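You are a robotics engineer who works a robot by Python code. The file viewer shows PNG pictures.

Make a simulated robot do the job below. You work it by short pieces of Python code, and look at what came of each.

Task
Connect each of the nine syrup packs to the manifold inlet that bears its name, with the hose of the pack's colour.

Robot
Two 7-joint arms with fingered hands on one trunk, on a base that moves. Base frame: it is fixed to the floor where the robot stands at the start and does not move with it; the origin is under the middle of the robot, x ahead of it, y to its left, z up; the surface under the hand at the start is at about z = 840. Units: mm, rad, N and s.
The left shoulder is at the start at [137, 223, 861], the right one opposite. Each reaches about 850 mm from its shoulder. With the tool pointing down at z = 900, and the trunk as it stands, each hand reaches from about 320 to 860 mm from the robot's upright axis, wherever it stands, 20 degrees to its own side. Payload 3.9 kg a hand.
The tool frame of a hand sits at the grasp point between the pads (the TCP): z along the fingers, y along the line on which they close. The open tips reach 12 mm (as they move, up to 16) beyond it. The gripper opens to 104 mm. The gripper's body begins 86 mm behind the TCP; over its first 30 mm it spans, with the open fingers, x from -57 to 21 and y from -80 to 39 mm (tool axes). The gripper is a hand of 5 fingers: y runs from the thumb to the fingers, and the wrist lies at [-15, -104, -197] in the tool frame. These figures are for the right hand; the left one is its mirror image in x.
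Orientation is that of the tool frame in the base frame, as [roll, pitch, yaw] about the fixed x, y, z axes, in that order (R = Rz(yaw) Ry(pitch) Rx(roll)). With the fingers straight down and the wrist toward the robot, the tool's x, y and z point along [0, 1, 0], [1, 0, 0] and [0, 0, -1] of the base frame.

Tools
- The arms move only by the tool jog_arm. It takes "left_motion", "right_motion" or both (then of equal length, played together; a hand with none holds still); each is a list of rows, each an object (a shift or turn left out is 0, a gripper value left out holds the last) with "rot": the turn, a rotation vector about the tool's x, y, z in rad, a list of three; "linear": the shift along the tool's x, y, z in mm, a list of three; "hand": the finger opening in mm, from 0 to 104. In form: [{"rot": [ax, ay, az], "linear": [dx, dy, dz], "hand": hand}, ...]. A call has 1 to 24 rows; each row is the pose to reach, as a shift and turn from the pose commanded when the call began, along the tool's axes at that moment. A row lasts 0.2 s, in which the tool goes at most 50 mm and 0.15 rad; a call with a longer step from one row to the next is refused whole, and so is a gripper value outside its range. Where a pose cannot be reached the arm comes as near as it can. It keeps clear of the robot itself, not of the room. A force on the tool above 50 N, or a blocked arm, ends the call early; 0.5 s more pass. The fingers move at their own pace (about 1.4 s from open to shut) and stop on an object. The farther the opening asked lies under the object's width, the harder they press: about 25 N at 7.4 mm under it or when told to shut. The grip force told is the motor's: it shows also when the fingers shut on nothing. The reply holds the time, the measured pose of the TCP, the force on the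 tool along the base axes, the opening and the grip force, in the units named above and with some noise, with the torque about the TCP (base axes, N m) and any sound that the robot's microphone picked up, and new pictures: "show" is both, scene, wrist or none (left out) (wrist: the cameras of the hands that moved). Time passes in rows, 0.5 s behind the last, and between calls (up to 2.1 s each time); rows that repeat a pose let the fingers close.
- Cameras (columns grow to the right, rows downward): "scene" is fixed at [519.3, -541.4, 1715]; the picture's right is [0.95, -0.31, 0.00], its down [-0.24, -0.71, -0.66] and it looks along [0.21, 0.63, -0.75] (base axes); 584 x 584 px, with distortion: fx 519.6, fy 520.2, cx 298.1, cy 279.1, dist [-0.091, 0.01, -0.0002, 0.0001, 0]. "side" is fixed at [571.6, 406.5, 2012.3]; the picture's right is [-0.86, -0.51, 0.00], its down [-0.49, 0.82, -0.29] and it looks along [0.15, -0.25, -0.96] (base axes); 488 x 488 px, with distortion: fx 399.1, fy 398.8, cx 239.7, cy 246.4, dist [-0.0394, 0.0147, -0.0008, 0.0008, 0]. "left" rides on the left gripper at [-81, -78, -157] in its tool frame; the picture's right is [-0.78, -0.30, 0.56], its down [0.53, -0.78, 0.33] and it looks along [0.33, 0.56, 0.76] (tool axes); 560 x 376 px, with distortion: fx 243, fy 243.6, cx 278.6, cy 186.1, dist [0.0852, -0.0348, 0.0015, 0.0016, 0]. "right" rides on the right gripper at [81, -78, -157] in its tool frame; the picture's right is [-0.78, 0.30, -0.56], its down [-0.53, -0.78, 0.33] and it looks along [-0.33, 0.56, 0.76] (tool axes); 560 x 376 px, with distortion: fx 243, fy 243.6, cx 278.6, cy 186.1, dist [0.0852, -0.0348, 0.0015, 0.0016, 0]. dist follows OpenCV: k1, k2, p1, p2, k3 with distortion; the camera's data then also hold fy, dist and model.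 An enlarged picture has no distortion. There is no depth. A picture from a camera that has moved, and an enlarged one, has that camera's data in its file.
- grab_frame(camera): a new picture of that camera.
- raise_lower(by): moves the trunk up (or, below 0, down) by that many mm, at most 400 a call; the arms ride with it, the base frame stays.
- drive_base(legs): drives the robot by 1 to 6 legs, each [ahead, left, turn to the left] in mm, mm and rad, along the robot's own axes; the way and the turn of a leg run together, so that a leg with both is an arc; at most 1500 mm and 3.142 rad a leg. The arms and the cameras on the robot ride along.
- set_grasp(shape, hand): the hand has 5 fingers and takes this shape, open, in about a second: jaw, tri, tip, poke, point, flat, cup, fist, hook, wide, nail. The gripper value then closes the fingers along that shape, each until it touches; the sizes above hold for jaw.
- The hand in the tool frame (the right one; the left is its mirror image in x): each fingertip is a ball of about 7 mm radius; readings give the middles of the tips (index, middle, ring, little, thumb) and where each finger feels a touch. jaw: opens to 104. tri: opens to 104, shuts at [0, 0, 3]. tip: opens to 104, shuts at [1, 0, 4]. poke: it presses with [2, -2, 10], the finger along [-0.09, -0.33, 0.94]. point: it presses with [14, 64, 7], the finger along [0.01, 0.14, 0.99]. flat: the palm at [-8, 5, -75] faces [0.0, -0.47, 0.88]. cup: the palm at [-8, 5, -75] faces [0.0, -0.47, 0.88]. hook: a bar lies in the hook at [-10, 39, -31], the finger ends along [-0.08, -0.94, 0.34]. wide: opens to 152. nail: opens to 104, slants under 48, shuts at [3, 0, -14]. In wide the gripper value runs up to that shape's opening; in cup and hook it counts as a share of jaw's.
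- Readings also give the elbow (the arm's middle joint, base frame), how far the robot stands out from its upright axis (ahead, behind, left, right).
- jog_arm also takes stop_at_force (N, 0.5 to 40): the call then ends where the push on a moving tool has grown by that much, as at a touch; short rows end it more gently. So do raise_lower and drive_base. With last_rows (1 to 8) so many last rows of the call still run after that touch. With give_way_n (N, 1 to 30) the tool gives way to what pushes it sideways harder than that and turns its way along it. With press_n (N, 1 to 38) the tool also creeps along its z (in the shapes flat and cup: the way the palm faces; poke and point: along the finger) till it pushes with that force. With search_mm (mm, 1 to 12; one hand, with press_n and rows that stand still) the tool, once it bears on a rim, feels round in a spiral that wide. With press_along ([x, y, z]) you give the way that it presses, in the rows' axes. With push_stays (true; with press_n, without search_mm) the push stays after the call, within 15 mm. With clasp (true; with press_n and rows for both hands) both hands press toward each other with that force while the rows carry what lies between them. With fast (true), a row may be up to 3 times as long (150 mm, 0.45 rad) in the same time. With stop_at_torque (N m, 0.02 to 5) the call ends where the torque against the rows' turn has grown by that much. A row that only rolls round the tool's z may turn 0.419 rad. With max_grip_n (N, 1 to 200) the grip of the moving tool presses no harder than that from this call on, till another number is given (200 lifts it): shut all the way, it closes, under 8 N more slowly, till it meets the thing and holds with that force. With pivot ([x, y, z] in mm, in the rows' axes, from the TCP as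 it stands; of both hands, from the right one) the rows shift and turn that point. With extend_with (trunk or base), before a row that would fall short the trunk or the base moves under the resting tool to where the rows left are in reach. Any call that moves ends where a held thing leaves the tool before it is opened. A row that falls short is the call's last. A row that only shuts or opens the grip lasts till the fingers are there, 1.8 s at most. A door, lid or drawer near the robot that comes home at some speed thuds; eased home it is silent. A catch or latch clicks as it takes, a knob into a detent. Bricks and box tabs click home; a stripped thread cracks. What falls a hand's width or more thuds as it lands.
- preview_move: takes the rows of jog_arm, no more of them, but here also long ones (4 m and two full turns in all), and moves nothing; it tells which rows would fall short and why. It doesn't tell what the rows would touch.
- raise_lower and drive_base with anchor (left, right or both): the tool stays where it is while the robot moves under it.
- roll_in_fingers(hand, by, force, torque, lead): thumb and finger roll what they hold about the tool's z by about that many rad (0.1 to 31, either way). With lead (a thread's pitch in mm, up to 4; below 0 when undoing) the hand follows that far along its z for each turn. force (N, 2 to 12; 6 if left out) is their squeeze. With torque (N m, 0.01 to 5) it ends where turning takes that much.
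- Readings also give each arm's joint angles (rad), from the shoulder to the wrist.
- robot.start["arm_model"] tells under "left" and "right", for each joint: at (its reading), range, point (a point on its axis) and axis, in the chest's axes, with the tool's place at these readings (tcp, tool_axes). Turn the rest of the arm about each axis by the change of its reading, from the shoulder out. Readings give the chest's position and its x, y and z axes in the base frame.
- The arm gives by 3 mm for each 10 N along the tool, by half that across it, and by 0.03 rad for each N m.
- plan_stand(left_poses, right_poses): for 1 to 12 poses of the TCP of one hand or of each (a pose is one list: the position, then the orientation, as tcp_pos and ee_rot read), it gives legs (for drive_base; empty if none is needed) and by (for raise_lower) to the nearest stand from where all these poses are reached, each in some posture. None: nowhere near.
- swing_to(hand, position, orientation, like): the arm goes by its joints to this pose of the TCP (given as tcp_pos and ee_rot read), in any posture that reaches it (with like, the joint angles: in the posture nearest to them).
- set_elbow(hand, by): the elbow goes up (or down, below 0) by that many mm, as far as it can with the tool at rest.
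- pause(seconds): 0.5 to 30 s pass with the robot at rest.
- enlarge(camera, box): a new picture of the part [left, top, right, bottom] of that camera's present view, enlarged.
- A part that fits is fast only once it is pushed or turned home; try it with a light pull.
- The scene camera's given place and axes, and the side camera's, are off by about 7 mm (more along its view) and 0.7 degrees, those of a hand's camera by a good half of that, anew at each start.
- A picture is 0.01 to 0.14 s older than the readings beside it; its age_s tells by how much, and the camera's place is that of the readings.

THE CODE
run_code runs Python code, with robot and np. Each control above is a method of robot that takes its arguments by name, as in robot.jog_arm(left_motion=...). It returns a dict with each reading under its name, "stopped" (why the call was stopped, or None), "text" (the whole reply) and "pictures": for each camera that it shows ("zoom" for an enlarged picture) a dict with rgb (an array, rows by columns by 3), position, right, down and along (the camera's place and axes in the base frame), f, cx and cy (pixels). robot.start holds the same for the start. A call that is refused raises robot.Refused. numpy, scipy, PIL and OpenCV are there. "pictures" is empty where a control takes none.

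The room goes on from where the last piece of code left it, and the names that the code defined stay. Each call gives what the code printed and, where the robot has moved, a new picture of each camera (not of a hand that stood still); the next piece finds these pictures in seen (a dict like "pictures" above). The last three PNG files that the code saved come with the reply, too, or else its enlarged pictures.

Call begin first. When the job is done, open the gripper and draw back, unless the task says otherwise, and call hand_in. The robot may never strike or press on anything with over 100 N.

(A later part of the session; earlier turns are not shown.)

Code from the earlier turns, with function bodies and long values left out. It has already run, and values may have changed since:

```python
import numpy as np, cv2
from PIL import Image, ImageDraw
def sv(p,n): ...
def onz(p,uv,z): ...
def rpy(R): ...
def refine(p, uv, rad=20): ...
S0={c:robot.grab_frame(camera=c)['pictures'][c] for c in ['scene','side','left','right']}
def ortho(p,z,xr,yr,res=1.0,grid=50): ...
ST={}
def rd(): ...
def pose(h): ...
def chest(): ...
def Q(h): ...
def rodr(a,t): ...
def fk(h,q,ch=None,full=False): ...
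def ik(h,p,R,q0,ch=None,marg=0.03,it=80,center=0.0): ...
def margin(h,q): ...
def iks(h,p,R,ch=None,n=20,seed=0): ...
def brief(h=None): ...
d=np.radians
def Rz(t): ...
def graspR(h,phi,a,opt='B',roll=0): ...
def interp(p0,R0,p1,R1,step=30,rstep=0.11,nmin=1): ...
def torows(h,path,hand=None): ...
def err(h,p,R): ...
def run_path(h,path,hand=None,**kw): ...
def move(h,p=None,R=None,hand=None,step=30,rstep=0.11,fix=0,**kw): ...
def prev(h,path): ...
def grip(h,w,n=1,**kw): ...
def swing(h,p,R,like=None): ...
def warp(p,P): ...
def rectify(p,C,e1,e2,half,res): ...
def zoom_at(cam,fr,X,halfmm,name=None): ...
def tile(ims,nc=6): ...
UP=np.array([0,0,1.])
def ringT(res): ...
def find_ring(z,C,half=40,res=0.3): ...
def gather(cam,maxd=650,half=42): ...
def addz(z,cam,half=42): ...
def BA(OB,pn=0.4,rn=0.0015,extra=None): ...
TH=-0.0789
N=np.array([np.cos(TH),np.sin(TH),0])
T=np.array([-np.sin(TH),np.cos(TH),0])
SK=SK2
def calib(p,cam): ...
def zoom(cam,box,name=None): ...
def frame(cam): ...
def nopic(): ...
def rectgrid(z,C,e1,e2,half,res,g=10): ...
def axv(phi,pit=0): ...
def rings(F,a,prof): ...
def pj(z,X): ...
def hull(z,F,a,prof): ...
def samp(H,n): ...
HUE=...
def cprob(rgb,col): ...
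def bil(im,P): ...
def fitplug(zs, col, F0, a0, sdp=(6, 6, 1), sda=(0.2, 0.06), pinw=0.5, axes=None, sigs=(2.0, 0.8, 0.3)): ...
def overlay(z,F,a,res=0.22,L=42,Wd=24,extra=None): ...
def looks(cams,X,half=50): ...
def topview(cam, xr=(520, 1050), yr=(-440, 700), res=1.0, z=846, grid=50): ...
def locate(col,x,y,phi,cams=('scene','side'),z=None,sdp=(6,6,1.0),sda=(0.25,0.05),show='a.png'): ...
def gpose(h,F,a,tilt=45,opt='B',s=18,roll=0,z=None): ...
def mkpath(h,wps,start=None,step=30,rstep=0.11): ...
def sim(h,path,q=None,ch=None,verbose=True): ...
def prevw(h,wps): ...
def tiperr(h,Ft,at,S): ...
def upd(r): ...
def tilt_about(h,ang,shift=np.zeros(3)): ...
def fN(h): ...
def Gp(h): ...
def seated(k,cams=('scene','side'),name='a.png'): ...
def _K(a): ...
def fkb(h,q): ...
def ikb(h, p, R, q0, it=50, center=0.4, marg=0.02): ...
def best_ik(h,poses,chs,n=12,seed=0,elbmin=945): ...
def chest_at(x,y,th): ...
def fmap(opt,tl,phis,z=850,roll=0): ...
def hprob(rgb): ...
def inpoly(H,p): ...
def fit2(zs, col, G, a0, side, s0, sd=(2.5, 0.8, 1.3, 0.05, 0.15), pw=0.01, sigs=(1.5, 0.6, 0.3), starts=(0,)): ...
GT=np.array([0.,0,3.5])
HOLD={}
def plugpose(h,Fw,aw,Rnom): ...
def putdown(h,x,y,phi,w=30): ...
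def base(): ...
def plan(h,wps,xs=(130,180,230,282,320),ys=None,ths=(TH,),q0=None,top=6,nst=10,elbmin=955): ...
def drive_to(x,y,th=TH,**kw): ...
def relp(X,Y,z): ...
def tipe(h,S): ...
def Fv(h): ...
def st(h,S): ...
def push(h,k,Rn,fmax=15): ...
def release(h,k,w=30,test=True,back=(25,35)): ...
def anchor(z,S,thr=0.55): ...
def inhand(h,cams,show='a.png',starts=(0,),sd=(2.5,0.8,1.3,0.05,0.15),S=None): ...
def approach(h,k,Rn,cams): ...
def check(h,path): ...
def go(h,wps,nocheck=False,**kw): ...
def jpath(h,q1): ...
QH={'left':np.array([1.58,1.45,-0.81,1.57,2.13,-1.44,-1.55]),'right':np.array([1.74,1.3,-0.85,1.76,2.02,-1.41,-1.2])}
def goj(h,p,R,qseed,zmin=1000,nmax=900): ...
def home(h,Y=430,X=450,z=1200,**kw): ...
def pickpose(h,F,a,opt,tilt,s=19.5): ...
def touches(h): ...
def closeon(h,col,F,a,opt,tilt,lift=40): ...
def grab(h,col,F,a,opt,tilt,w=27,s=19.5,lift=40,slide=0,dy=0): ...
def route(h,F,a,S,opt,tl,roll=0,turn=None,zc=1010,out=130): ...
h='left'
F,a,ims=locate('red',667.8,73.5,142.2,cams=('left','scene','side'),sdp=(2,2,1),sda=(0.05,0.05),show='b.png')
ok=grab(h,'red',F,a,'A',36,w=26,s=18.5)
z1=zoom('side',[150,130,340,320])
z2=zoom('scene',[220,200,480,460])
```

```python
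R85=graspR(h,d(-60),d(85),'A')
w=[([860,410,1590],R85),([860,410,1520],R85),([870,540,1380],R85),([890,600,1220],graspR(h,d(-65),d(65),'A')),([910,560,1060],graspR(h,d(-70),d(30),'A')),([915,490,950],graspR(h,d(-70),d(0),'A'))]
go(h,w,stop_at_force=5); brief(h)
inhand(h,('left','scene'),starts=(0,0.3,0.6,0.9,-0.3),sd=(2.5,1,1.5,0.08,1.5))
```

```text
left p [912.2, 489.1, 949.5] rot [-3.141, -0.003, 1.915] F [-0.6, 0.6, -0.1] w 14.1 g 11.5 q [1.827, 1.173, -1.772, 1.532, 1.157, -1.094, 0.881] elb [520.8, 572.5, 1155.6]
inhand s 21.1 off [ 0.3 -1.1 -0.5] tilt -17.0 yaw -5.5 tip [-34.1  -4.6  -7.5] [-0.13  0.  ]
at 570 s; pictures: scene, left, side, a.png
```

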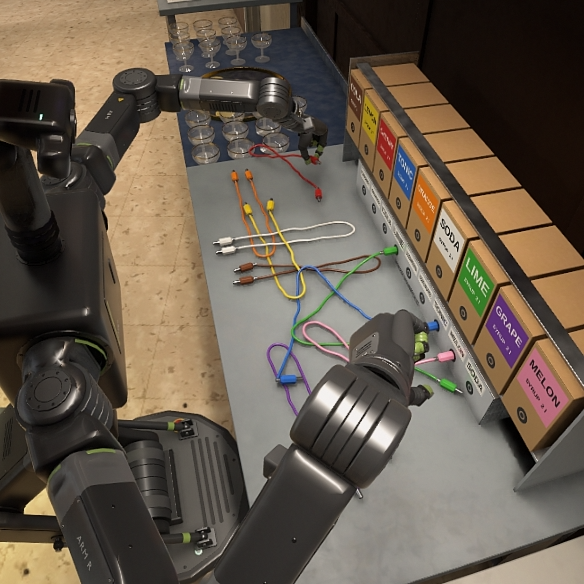

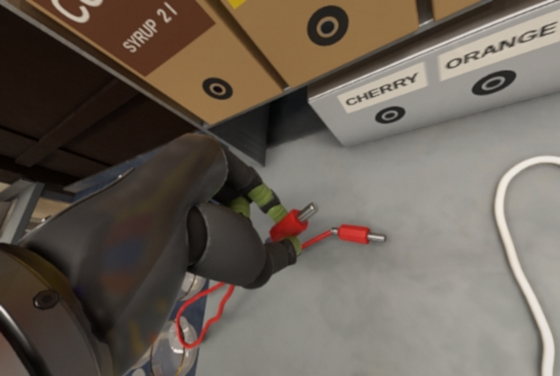

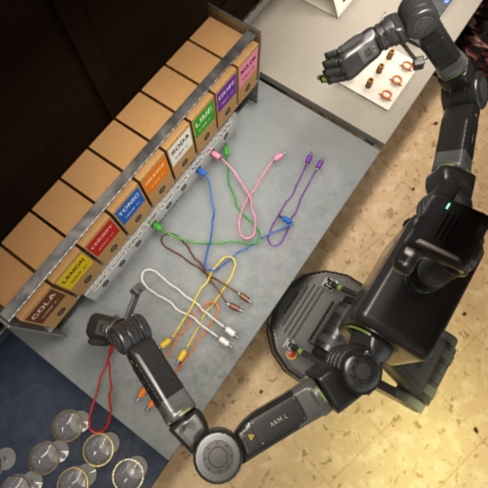

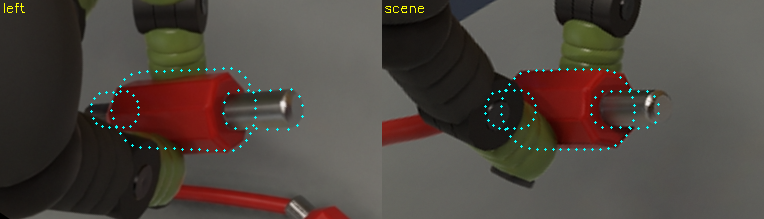

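```python
za=zoom('side',[40,370,160,488]); zb=zoom('scene',[200,100,320,220])
go(h,[([900,380,950],graspR(h,d(-80),d(0),'A'))],stop_at_force=5)
zc=zoom('side',[40,370,160,488])
old=Image.fromarray(S0['side']['rgb'][370:488,40:160]).resize((488,488),Image.BICUBIC)
sv(tile([za['rgb'],zb['rgb'],zc['rgb'],np.array(old)],2),'a.png')
```

```text
at 575 s; pictures: scene, left, side, a.png
```

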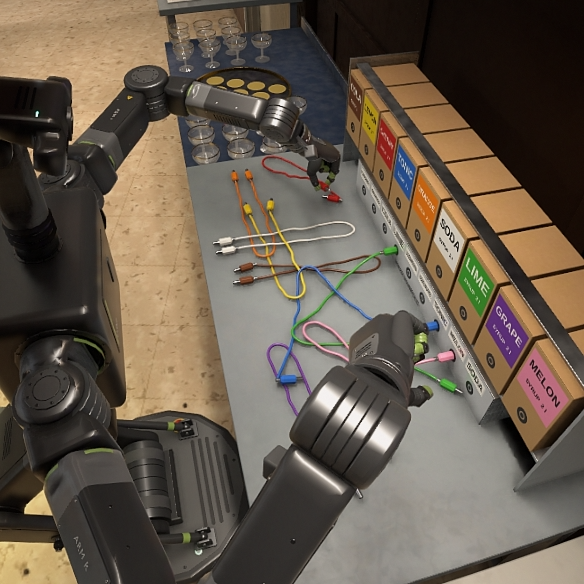

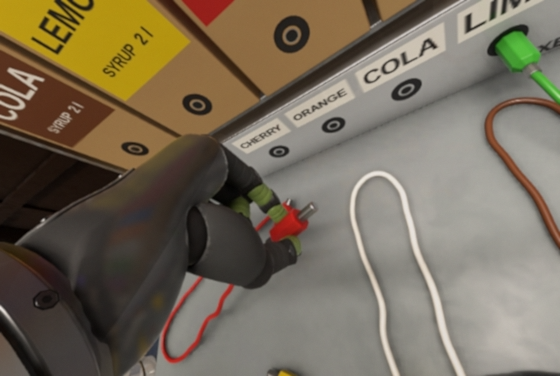

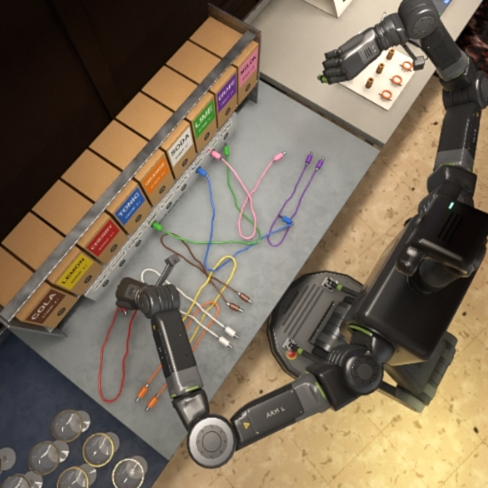

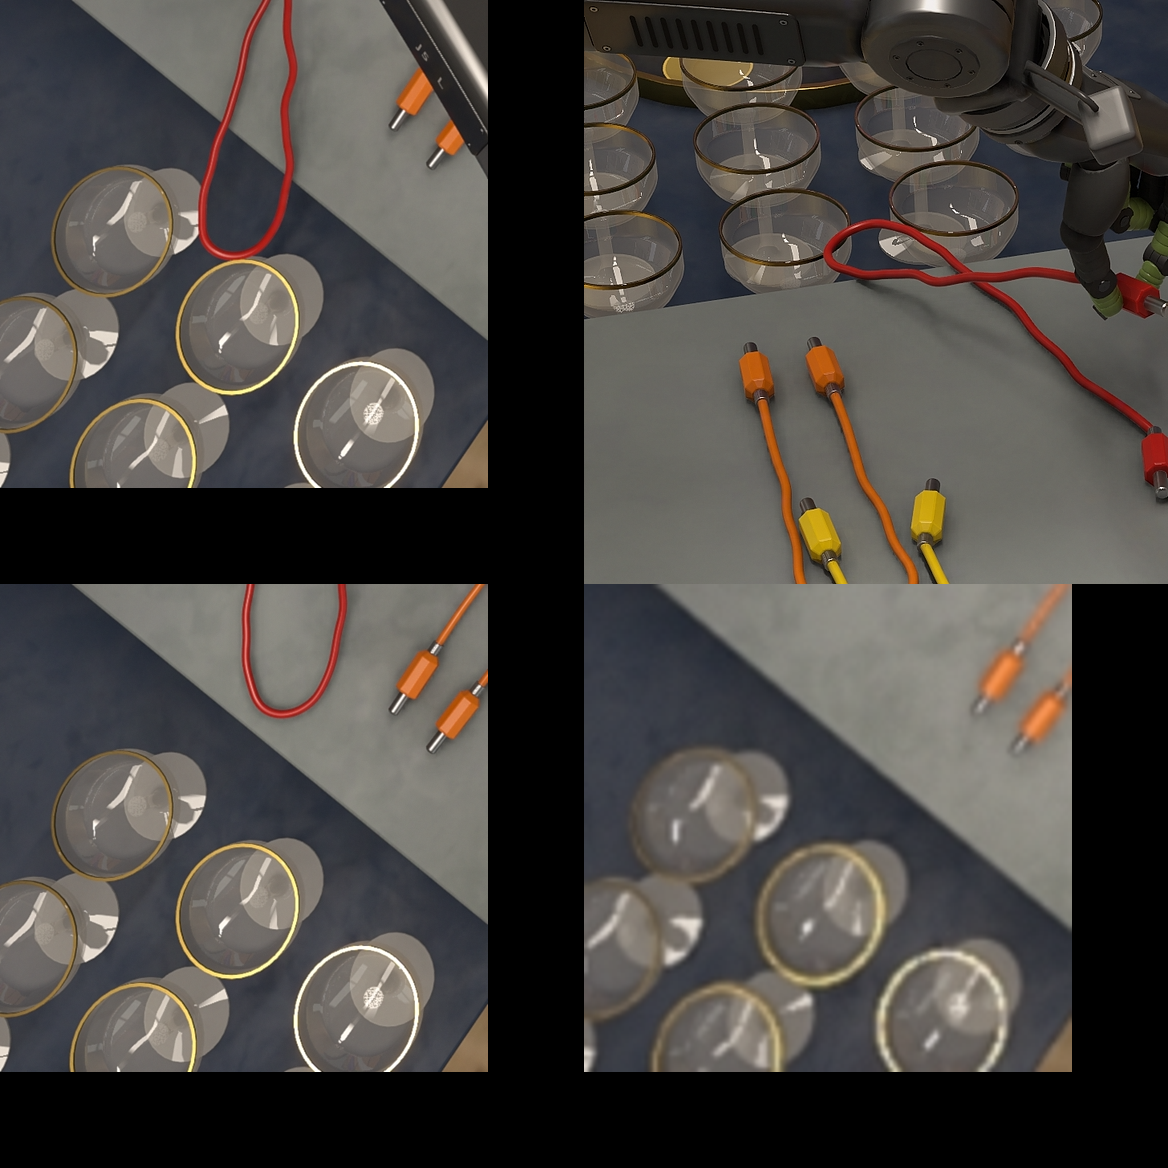

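```python
print(onz(calib(seen['scene'],'scene'),(333,197),848))
inhand(h,('left','scene'),starts=(0,0.2,-0.2),sd=(2.5,0.8,1.2,0.04,0.5))
HOLD[h]['tilt']=-18
putdown(h,865,400,-60,w=28)
p,R=pose(h); go(h,[(p+UP*120-N*40,graspR(h,d(-80),d(20),'A'))]); home(h,Y=250,X=430)
sv(topview('side',xr=(560,1050),yr=(100,700)),'b.png')
```

```text
[957.107 441.904 848.   ]
inhand s 19.5 off [-0.  -1.7  0.4] tilt -18.5 yaw -3.8 tip [-32.7  -4.   -7. ] [-0.06 -0.04]
jpath min z 1034 max N 789
left q [ 2.07  1.31 -1.31  2.03  1.99 -1.14 -1.  ]
at 594 s; pictures: scene, left, side, a.png, b.png
```

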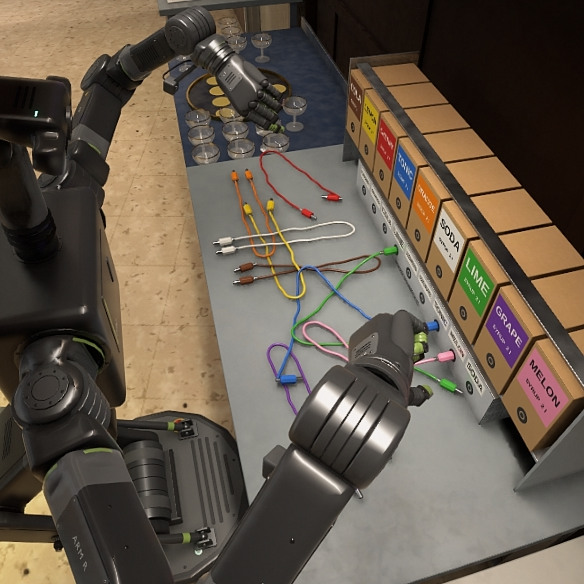

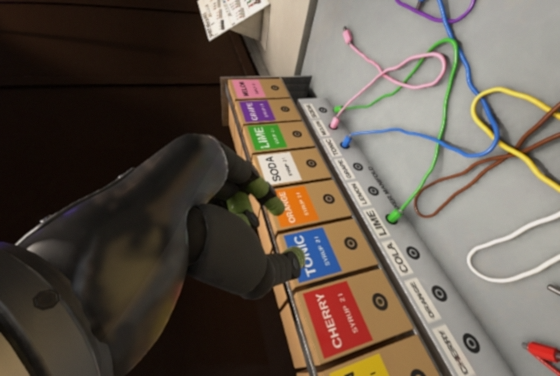

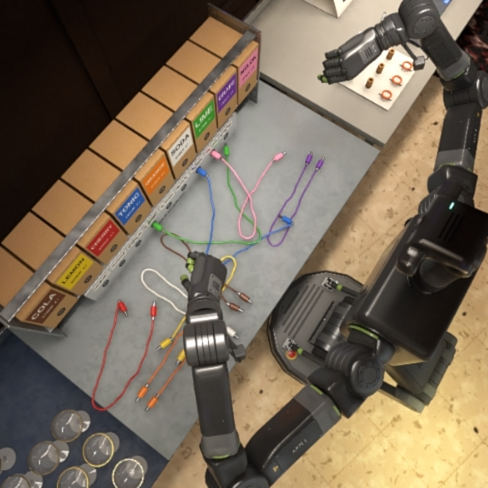

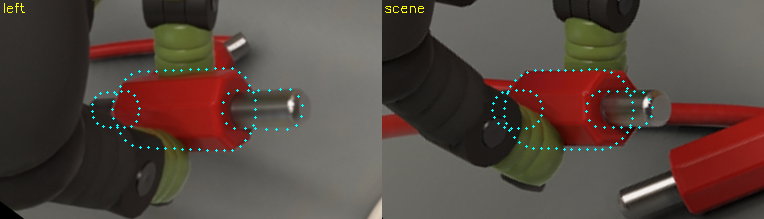

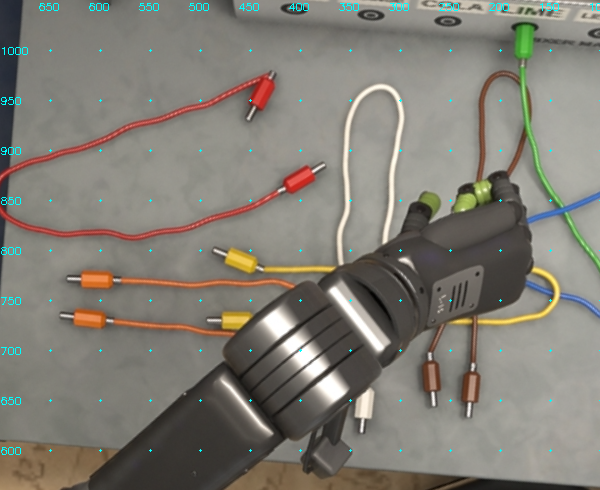

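```python
home('left',Y=380,X=400,z=1230)
Fr,ar,ims=locate('red',957,438,152,show=None); Fy,ay,ims2=locate('yellow',790,458,70,show=None); sv(tile(ims+ims2,4),'a.png')
h='right'
pg,Rg=pickpose(h,Fr,ar,'A',-8,s=16); ph=np.degrees(np.arctan2(ar[1],ar[0]))
print(Rg[:,1], 'knuckle N',(pg+Rg@np.array([-58,30,-40]))@N,(pg+Rg@np.array([-58,41,-90]))@N)
pgB,RgB=pickpose(h,Fr,ar,'B',8,s=16); print(RgB[:,1])
```

```text
jpath min z 1200 max N 732
left q [ 2.07  1.48 -1.19  1.77  2.17 -1.43 -1.32]
red F [942.574 445.195 848.151] C [956.897 438.068 847.904] phi 153.5 pit 0.9 [0.803 0.505]
yellow F [794.516 472.794 847.855] C [788.526 457.958 847.793] phi 68.0 pit 0.2 [0.645 0.026]
[0.446 0.895 0.   ] knuckle N 978.2611036637916 975.9157350050219
[-0.446 -0.895  0.   ]
at 596 s; pictures: scene, left, side, a.png
```

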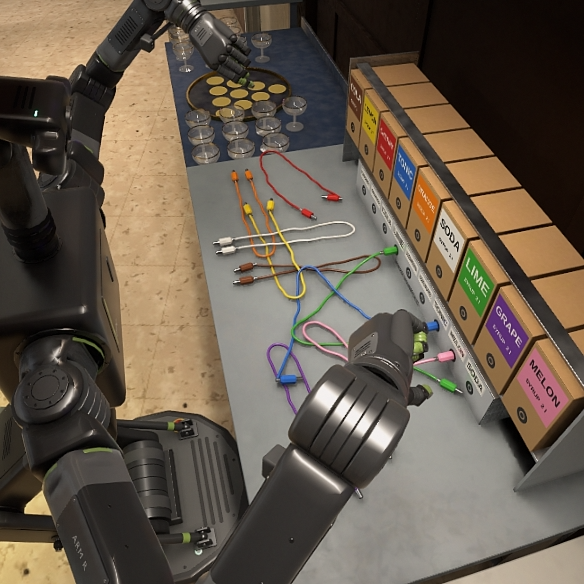

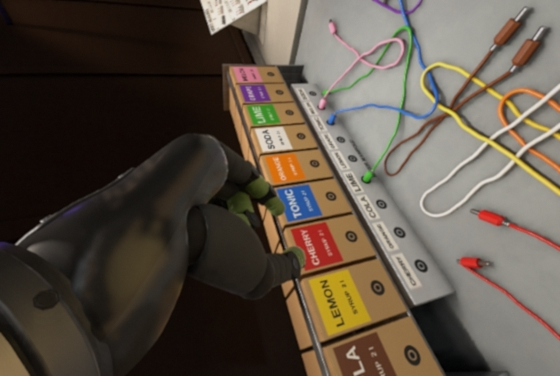

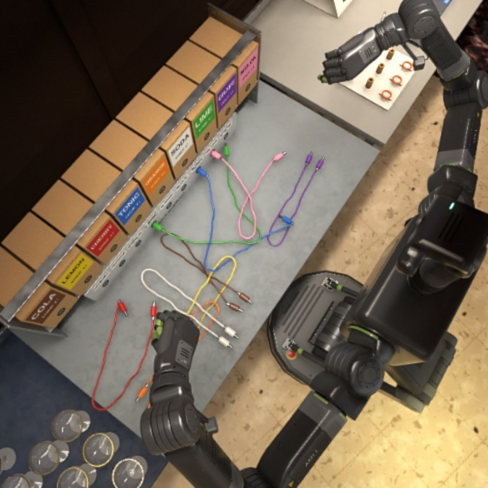

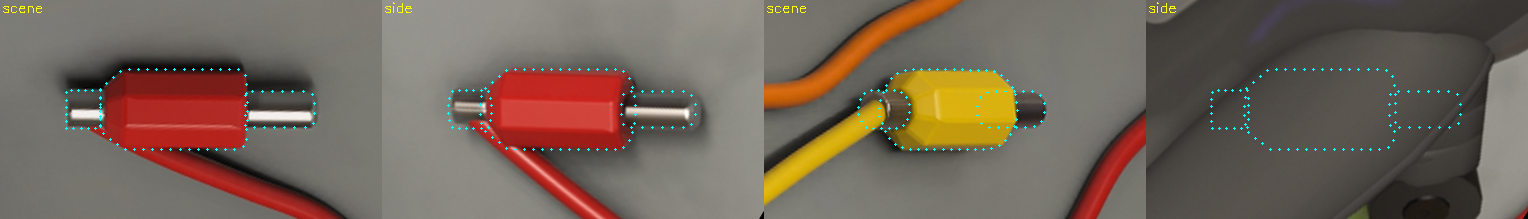

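```python
S=SK['M_lemon']
w=route('right',Fy,ay,S,'B',45,0)
plan('right',w,xs=(282,320),ys=np.arange(200,601,50),top=4,q0=Q('right'))
w_=route('left',Fy,ay,S,'B',45,0)
plan('left',w_,xs=(230,282,320),ys=np.arange(-100,401,50),top=3)
```

```text
[320.   350.    -0.08] m 0.47 [ 1.31  0.16 -1.23  1.26  2.03 -1.27 -2.18] -> [ 1.27  0.7  -1.21  1.26  1.68 -0.68 -1.54]
[282.   350.    -0.08] m 0.46 [ 1.35  0.08 -1.21  1.02  2.06 -1.35 -2.3 ] -> [ 1.3   0.57 -1.18  1.02  1.76 -0.73 -1.7 ]
[282.   400.    -0.08] m 0.52 [ 1.33  0.2  -1.19  1.11  2.07 -1.39 -2.31] -> [ 1.28  0.6  -1.09  0.93  1.82 -0.82 -1.86]
[320.   400.    -0.08] m 0.45 [ 1.29  0.29 -1.2   1.33  2.05 -1.32 -2.2 ] -> [ 1.22  0.74 -1.11  1.19  1.77 -0.76 -1.71]
[318.2   62.7   -0.06] m -0.41 [ 1.45 -0.38 -1.53  0.7   2.18 -0.88 -2.15] -> [ 1.63  0.15 -1.87  1.17  1.17 -0.37 -0.44]
[230.    50.    -0.08] m 0.50 [ 1.63  1.27 -1.76  1.97  0.49 -1.12  0.46] -> [ 1.39  0.38 -1.32  0.82  1.84 -0.67 -1.72]
[230.   100.    -0.08] m 0.47 [ 1.6   1.16 -1.73  2.01  0.48 -1.25  0.54] -> [ 1.41  0.27 -1.34  0.76  1.79 -0.63 -1.64]
[230.   150.    -0.08] m 0.47 [ 1.7   1.02 -1.85  2.02  0.5  -1.35  0.66] -> [ 1.43  0.14 -1.37  0.65  1.78 -0.61 -1.61]
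[318.2   62.7   -0.06] m -0.03 [ 1.53  1.42 -1.69  2.28 -2.73  1.25 -2.61] -> [ 1.93  0.41 -2.41  1.37 -2.62 -0.12 -2.72]
at 596 s; pictures: none, as the robot has not moved
```

```python
lib16=r'''
def pickpose(h,F,a,opt,tilt,s=19.5):
    G=F-a*s; zc=max(850.3 if tilt>40 else 850.7,G[2]+1.5)
    R=graspR(h,np.arctan2(a[1],a[0]),d(tilt),opt)
    return np.r_[G[:2],zc]-R@GT,R
def closeon(h,col,F,a,opt,tilt,lift=40):
    if any(t[2]>9 for t in touches(h)):
        p,R=pose(h); move(h,p+UP*1.0,R)
    for i in range(3):
        grip(h,0,3); p,R=pose(h)
        print('closed w',ST[h+'_gripper_width'],'g',ST[h+'_grasp_force'],'F',ST[h+'_wrist_force'],touches(h))
        if ST[h+'_grasp_force']>20 or i==2: break
        grip(h,23); move(h,p+UP*0.8,R)
    Ft=R.T@(F-p); at=R.T@a; s=(Ft-GT)@at; at[1]=0; at/=np.linalg.norm(at); off=Ft-at*s-GT; off[1]=0
    HOLD[h]=dict(col=col,Ft=GT+at*s+off,at=at,opt=opt,tilt=tilt)
    move(h,p+UP*lift,R,step=8,stop_at_force=6)
    print('lifted w',ST[h+'_gripper_width'],'g',ST[h+'_grasp_force'],'F',ST[h+'_wrist_force'],touches(h))
    return True
def relocate(col,F,a,cams,show='b.png'):
    C=F-16*a; zs=looks(cams,C,48)
    F2,a2,sc=fit2(zs,col,C,a,np.cross(UP,a),16,sd=(3,3,1.2,0.1,0.06),pw=0.004)
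    print(col,'moved',(F2-16*a2-C).round(1),'C',(F2-16*a2).round(1),'phi %.1f pit %.1f'%(np.degrees(np.arctan2(a2[1],a2[0])),np.degrees(np.arcsin(a2[2]))),sc.round(2))
    sv(tile([overlay(z_,F2,a2) for z_ in zs],4),show); return F2,a2
'''
open('lib16.py','w').write(lib16); exec(lib16)
h='right'
drive_to(300,400)
pg,Rg=pickpose(h,Fy,ay,'B',45); grip(h,26)
go(h,[(pg+UP*150-T*80,graspR(h,d(45),d(45))),(pg+UP*45,Rg)],fix=1); brief(h)
F,a=relocate('yellow',Fy,ay,('right','side','left'))
ok=grab(h,'yellow',F,a,'B',45,w=26)
if ok: inhand(h,('right','side','left'))
```

```text
base [302.2   398.2    -0.059] None
right p [786.5, 453.1, 896.1] rot [-3.137, 0.787, -1.946] F [-0.4, -0.2, 0.4] w 23.7 g 0.0 q [1.237, 0.262, -1.169, 1.229, 2.018, -1.349, -2.292] elb [611.3, 88.7, 1019.4]
yellow moved [0.1 3.  0.2] C [788.7 460.9 848. ] phi 72.5 pit -2.7 [-0.12  0.08 -0.12]
at grasp [-0.3 -1.   1.3] [0.7, -1.3, 4.5] []
closed w 3.6 g 25.6 F [-0.1, -0.8, 2.5] [[-0.1, 10.7, 5.5], [-0.8, -6.6, 4.2]]
lifted w 3.5 g 24.9 F [-0.3, 0.6, -1.4] [[0.4, 9.5, 5.4], [-1.3, -5.8, 4.5]]
inhand s 17.3 off [1.8 0.8 1.7] tilt 46.6 yaw 0.0 tip [-20.5   0.8  28.7] [-0.08  0.12 -0.03]
at 616 s; pictures: scene, right, left, side, b.png, a.png
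```

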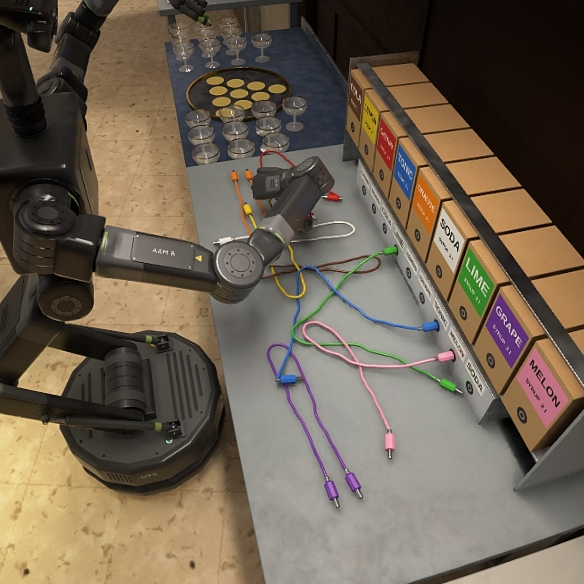

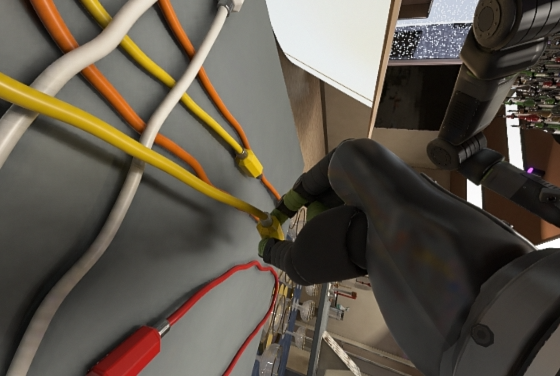

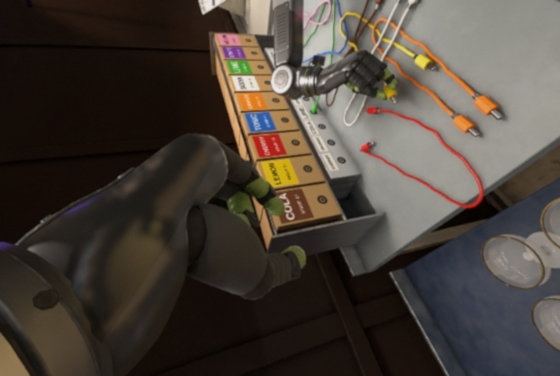

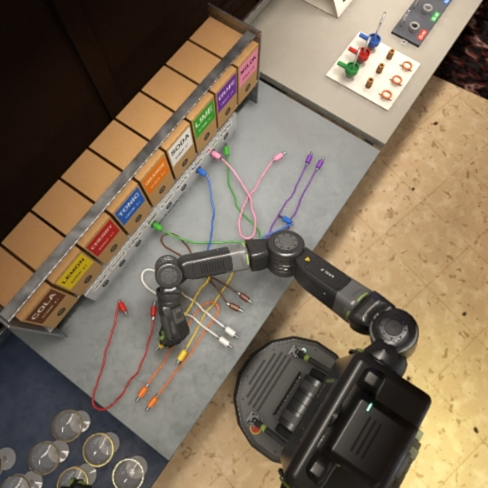

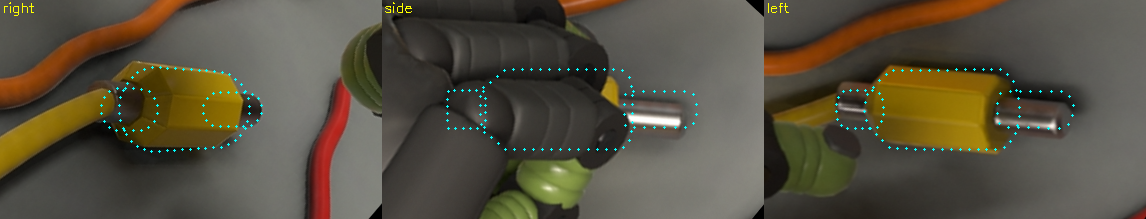

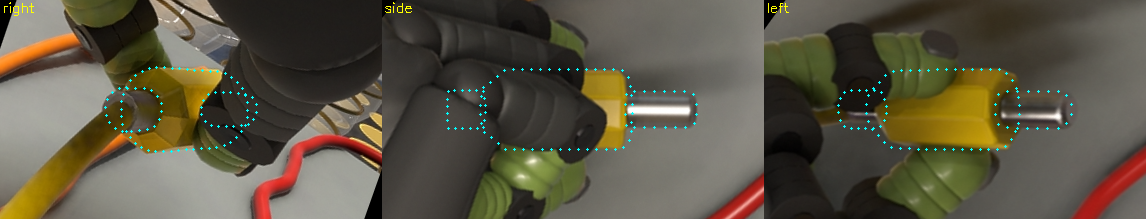

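```python
HUE['yellow']=(47,11,.6,.15)
Rn=graspR(h,TH,d(45)); p,R=pose(h)
go(h,[(p+UP*110-T*30,R),([830,250,1060],graspR(h,d(30),d(45))),plugpose(h,S-N*110+UP*110,N,Rn),plugpose(h,S-N*60+UP*20,N,Rn)],stop_at_force=5)
go('left',[([760,520,1120],graspR('left',TH-0.3,d(45)))])
approach(h,'M_lemon',Rn,('right','scene','side','left')); brief(h)
```

```text
anchor [('right', None), ('scene', 0.0), ('side', 0.4), ('left', 0.8)]
inhand s 16.9 off [1.7 3.8 1.9] tilt 46.0 yaw -2.0 tip [-20.5   2.7  28.3] [-0.08  0.08  0.12  0.04]
anchor [('right', None), ('scene', 0.2), ('side', 0.4), ('left', 0.7)]
inhand s 16.5 off [1.7 2.5 1.8] tilt 45.0 yaw -1.7 tip [-20.6   1.6  27.6] [-0.07  0.09  0.11  0.13]
  tip [-6.5 -1.1  1.6] [0.2 0.8] F [ 0.   0.2 -0.2] w 3.5 g 24.3 
right p [963.3, 107.0, 885.5] rot [-3.132, 0.798, 3.102] F [0.0, 0.8, -0.5] w 3.5 g 24.3 q [1.164, 0.763, -1.066, 1.178, 1.801, -0.766, -1.798] elb [528.4, -50.5, 1036.0]
at 650 s; pictures: scene, right, left, side, a.png
```

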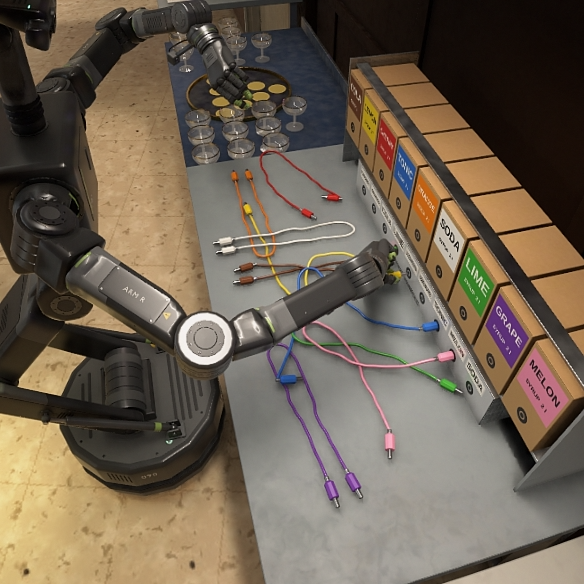

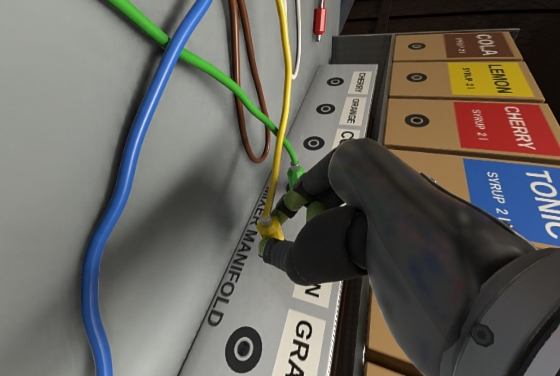

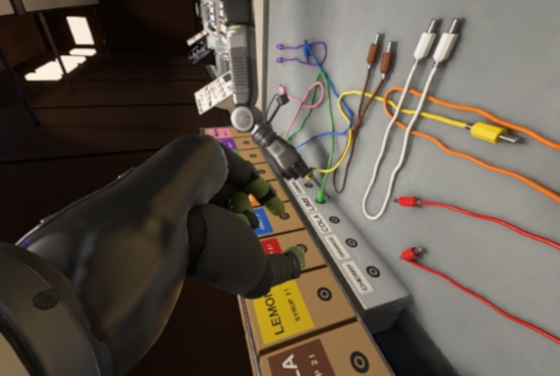

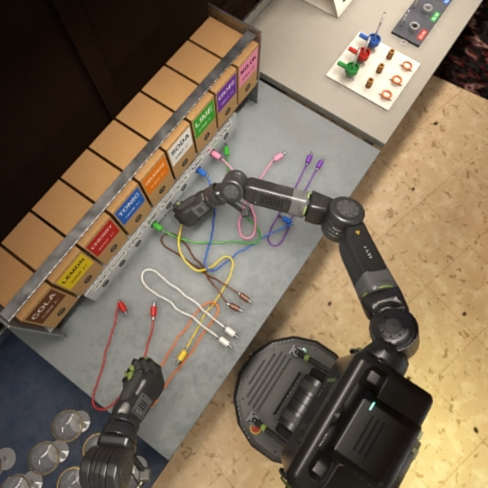

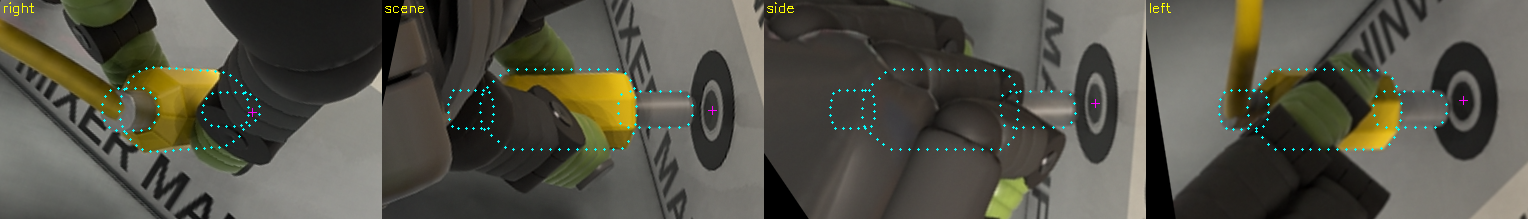

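```python
def finish(h,k,Rn,back=130,up=130,**kw):
    ok=push(h,k,Rn)
    if ok:
        release(h,k); p,R=pose(h); go(h,[(p-N*back+UP*up,R)]); DONE.append(k)
    return ok
DONE=['M_lime','M_melon','M_tonic']
if finish(h,'M_lemon',Rn):
    go('left',[(relp(400,420,1230),graspR('left',TH,d(45)))])
    go(h,[(relp(380,-480,1230),graspR(h,TH,d(45)))])
    seated('M_lemon',('scene','side'),'a.png')
    sv(topview('side',xr=(560,1050),yr=(-100,700)),'b.png')
```

```text
tip [-3.   0.3 -1.9] [0.2 0.4] F [ 0.1 -0.   0.1] w 3.5 g 24.5 
  tip [4.9 0.3 0.5] [0.1 0.4] F [-3.8 -0.3  0.9] w 3.8 g 25.3 
  tip [ 8.8  0.4 -0.8] [0.2 0.3] F [-4.2  1.2 -0.4] w 3.8 g 24.8 
  tip [11.2  0.6  0.4] [-0.3  0.1] F [-8.8 -0.6  0.7] w 3.8 g 24.6 
  tip [16.8  1.5  0.8] [-0.2  0.1] F [-9.5  0.1  0.3] w 3.8 g 24.7 snap
  tip [16.6  0.8  0.4] [-0.1 -0.1] F [-13.7  -1.5  -1. ] w 3.8 g 24.5 
snap True
pull test
  tip [13.9 -1.4  0.9] [-0.3  0.3] F [ 4.   1.2 -2.4] w 3.4 g 24.9
at 679 s; pictures: scene, right, left, side, a.png, b.png
```

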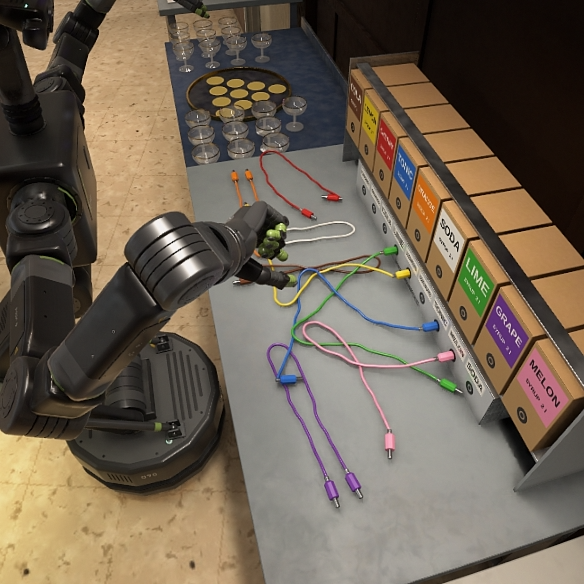

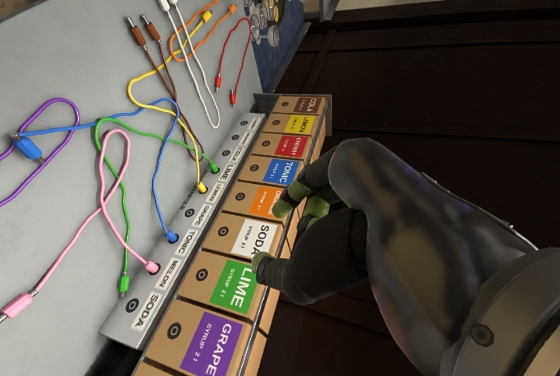

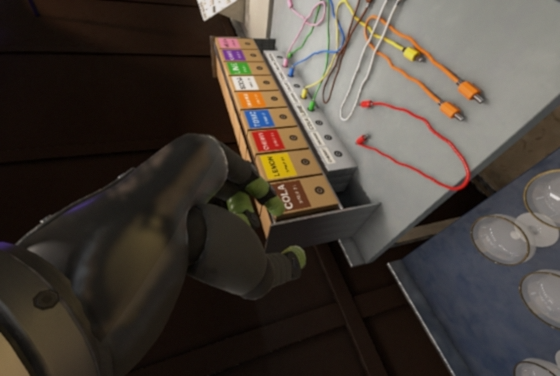

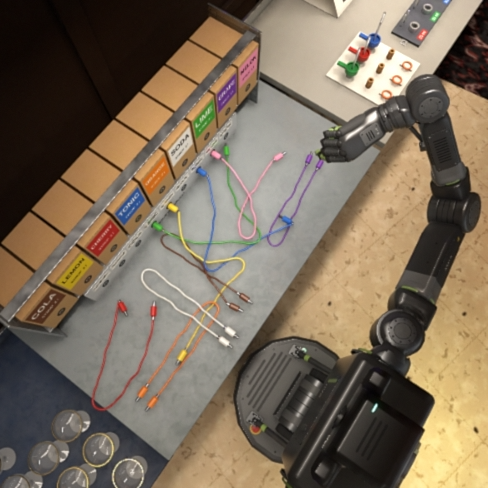

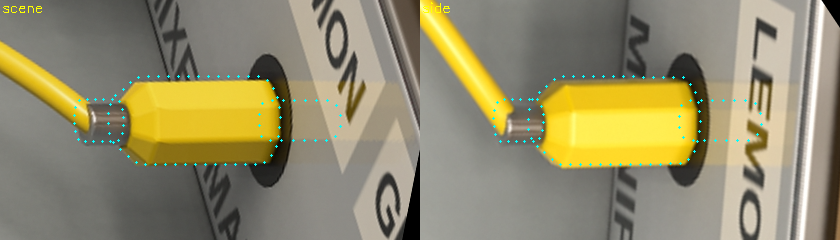

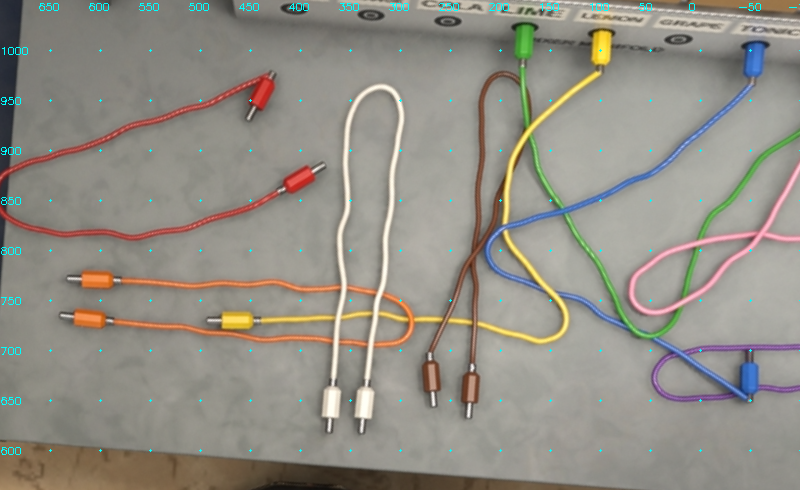

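```python
go('right',[(relp(400,-250,1230),graspR('right',TH,d(45)))])
sv(topview('side',xr=(540,1050),yr=(-440,200),res=0.8),'b.png')
F,a,ims=locate('purple',712,-275,-85)
S=SK['M_grape']
w=route('left',F,a,S,'B',45,0)
plan('left',w,xs=(230,282,320),ys=np.arange(-350,1,50),top=4,q0=QH['left'])
```

```text
purple F [ 714.544 -286.559  848.252] C [ 712.736 -270.667  847.837] phi -83.5 pit 1.5 [0.588 0.49 ]
[320.   -50.    -0.08] m 0.46 [ 1.32  0.08 -1.29  1.29  2.05 -1.24 -2.17] -> [ 1.33  0.72 -1.36  1.45  1.5  -0.57 -1.23]
[ 282.   -100.     -0.08] m 0.49 [ 1.32  0.17 -1.24  1.25  2.08 -1.35 -2.26] -> [ 1.27  0.7  -1.2   1.24  1.7  -0.68 -1.57]
[ 282.   -150.     -0.08] m 0.46 [ 1.29  0.3  -1.21  1.37  2.1  -1.38 -2.27] -> [ 1.22  0.76 -1.11  1.21  1.78 -0.75 -1.71]
[ 230.   -100.     -0.08] m 0.44 [ 1.37  0.06 -1.22  0.93  2.1  -1.48 -2.42] -> [ 1.31  0.52 -1.14  0.88  1.81 -0.78 -1.81]
[302.1  398.2   -0.06] m -1.28 [ 1.52 -0.38 -1.8   0.74  2.28 -0.53 -1.98] -> [ 1.4  -0.38 -1.35  0.43  1.03 -0.46 -0.85]
at 682 s; pictures: scene, right, side, b.png, a.png
```

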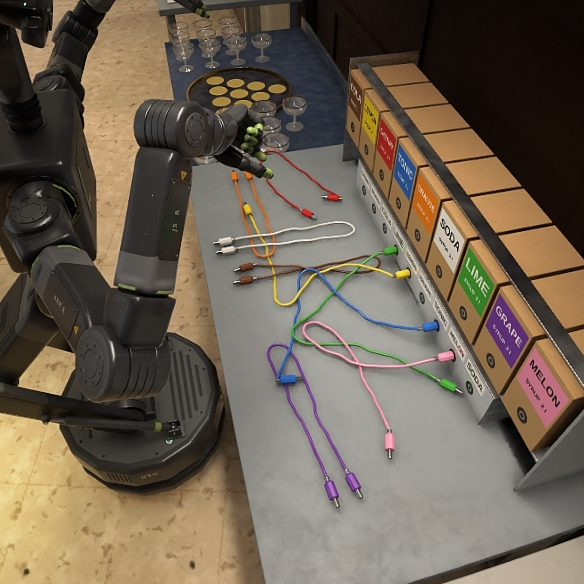

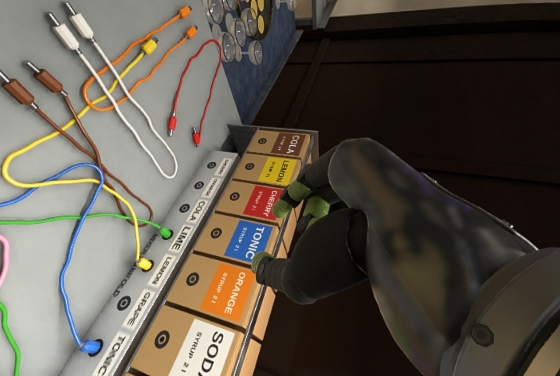

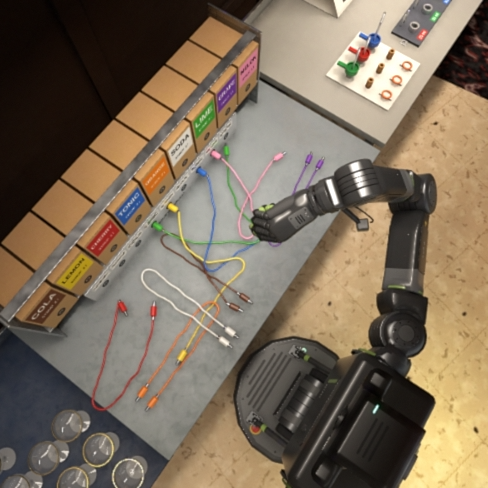

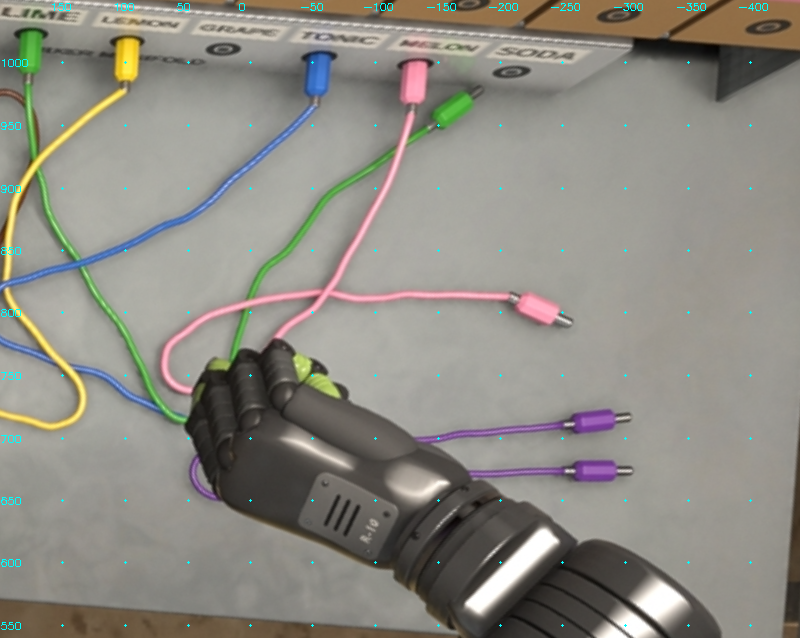

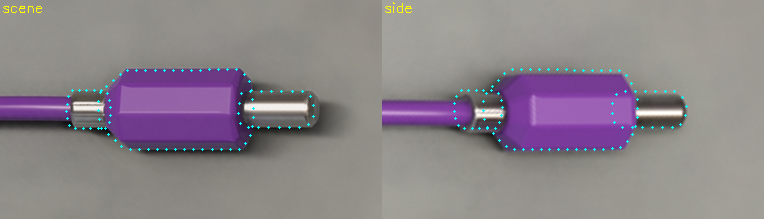

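```python
h='left'
go('right',[(relp(400,-380,1230),graspR('right',TH,d(45)))])
go(h,[(relp(430,250,1200),graspR(h,d(-40),d(45)))])
drive_to(290,-110)
pg,Rg=pickpose(h,F,a,'B',45); grip(h,25)
go(h,[(pg+UP*170+T*80,graspR(h,d(-60),d(45))),(pg+UP*45,Rg)],fix=1); brief(h)
F,a=relocate('purple',F,a,('left','scene','right'))
```

```text
base [ 287.9   -105.2     -0.063] None
left p [711.5, -265.6, 899.5] rot [-3.131, -0.782, -1.463] F [0.1, 0.2, 0.7] w 22.9 g 0.0 q [1.306, 0.178, -1.367, 1.237, 2.145, -1.272, -2.354] elb [643.1, 135.0, 1050.3]
purple moved [ 1.1  0.1 -1.5] C [ 713.9 -270.5  846.3] phi -82.9 pit 0.9 [ 0.02 -0.18  0.01]
at 697 s; pictures: scene, right, left, side, b.png
```

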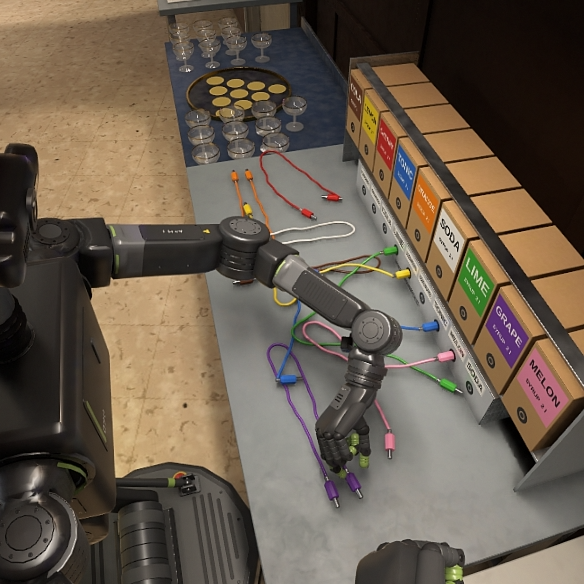

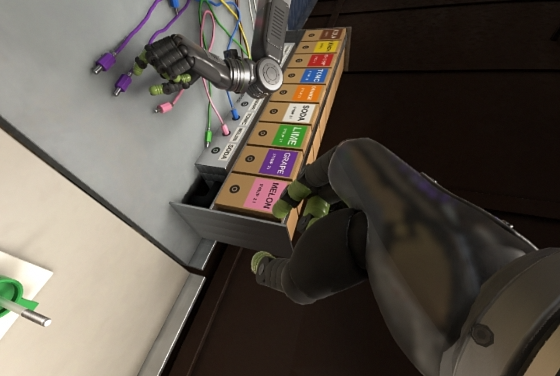

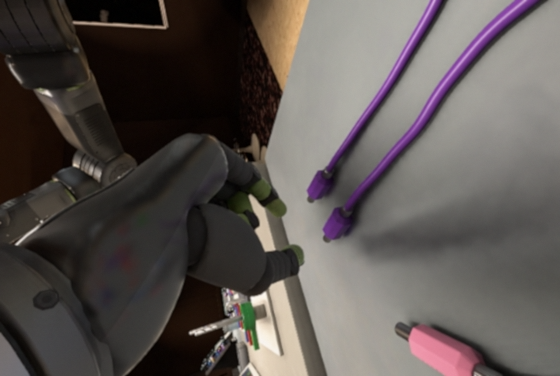

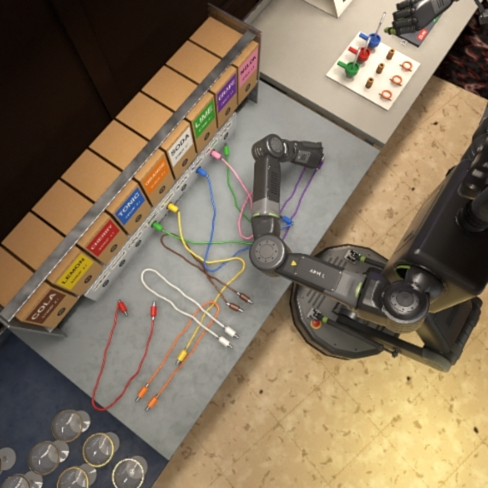

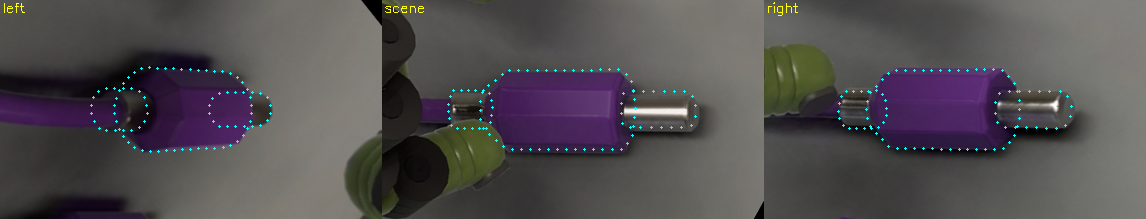

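```python
ok=grab(h,'purple',F,a,'B',45,w=25)
if ok:
    inhand(h,('left','scene','right'),show='b.png')
    Rn=graspR(h,TH,d(45)); p,R=pose(h)
    go(h,[(p+UP*100+T*30,R),([790,-90,1040],graspR(h,d(-45),d(45))),plugpose(h,S-N*110+UP*110,N,Rn),plugpose(h,S-N*60+UP*20,N,Rn)],stop_at_force=5)
    approach(h,'M_grape',Rn,('left','scene','side','right')); brief(h)
```

```text
at grasp [-0.8 -0.  -0.4] [-0.2, 0.7, 0.0] []
closed w 8.7 g 24.5 F [-0.6, -0.1, -0.7] [[-1.2, 7.8, 3.7], [-0.1, -8.6, 3.3]]
lifted w 8.7 g 25.2 F [-0.1, -0.6, -0.1] [[-0.8, 7.7, 4.0], [1.2, -9.3, 3.7]]
inhand s 19.0 off [-1.2 -0.4  1.2] tilt 44.4 yaw 0.4 tip [23.1 -0.1 28.5] [0.01 0.02 0.11]
SHORT left [5.243 0.002]
anchor [('left', None), ('scene', 0.2), ('side', 0.4), ('right', 1.0)]
inhand s 18.3 off [-1.1 -0.7  1.1] tilt 44.0 yaw -0.2 tip [22.9 -0.9 27.8] [-0.05  0.23  0.17  0.12]
anchor [('left', None), ('scene', 0.1), ('side', 0.3), ('right', 0.9)]
inhand s 18.6 off [-1.5 -1.3  1.6] tilt 43.6 yaw -0.9 tip [22.8 -1.8 28.2] [-0.08  0.15  0.1   0.13]
  tip [-5.3 -0.1  0.1] [0.7 0.4] F [ 0.1  0.4 -0.3] w 7.7 g 24.9 
left p [956.8, 34.3, 884.0] rot [3.137, -0.767, -0.079] F [-0.2, -0.7, 0.1] w 7.7 g 24.9 q [1.299, 0.749, -1.382, 1.316, 1.796, -0.578, -1.562] elb [580.0, 307.0, 1069.8]
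at 737 s; pictures: scene, left, side, b.png, a.png
```

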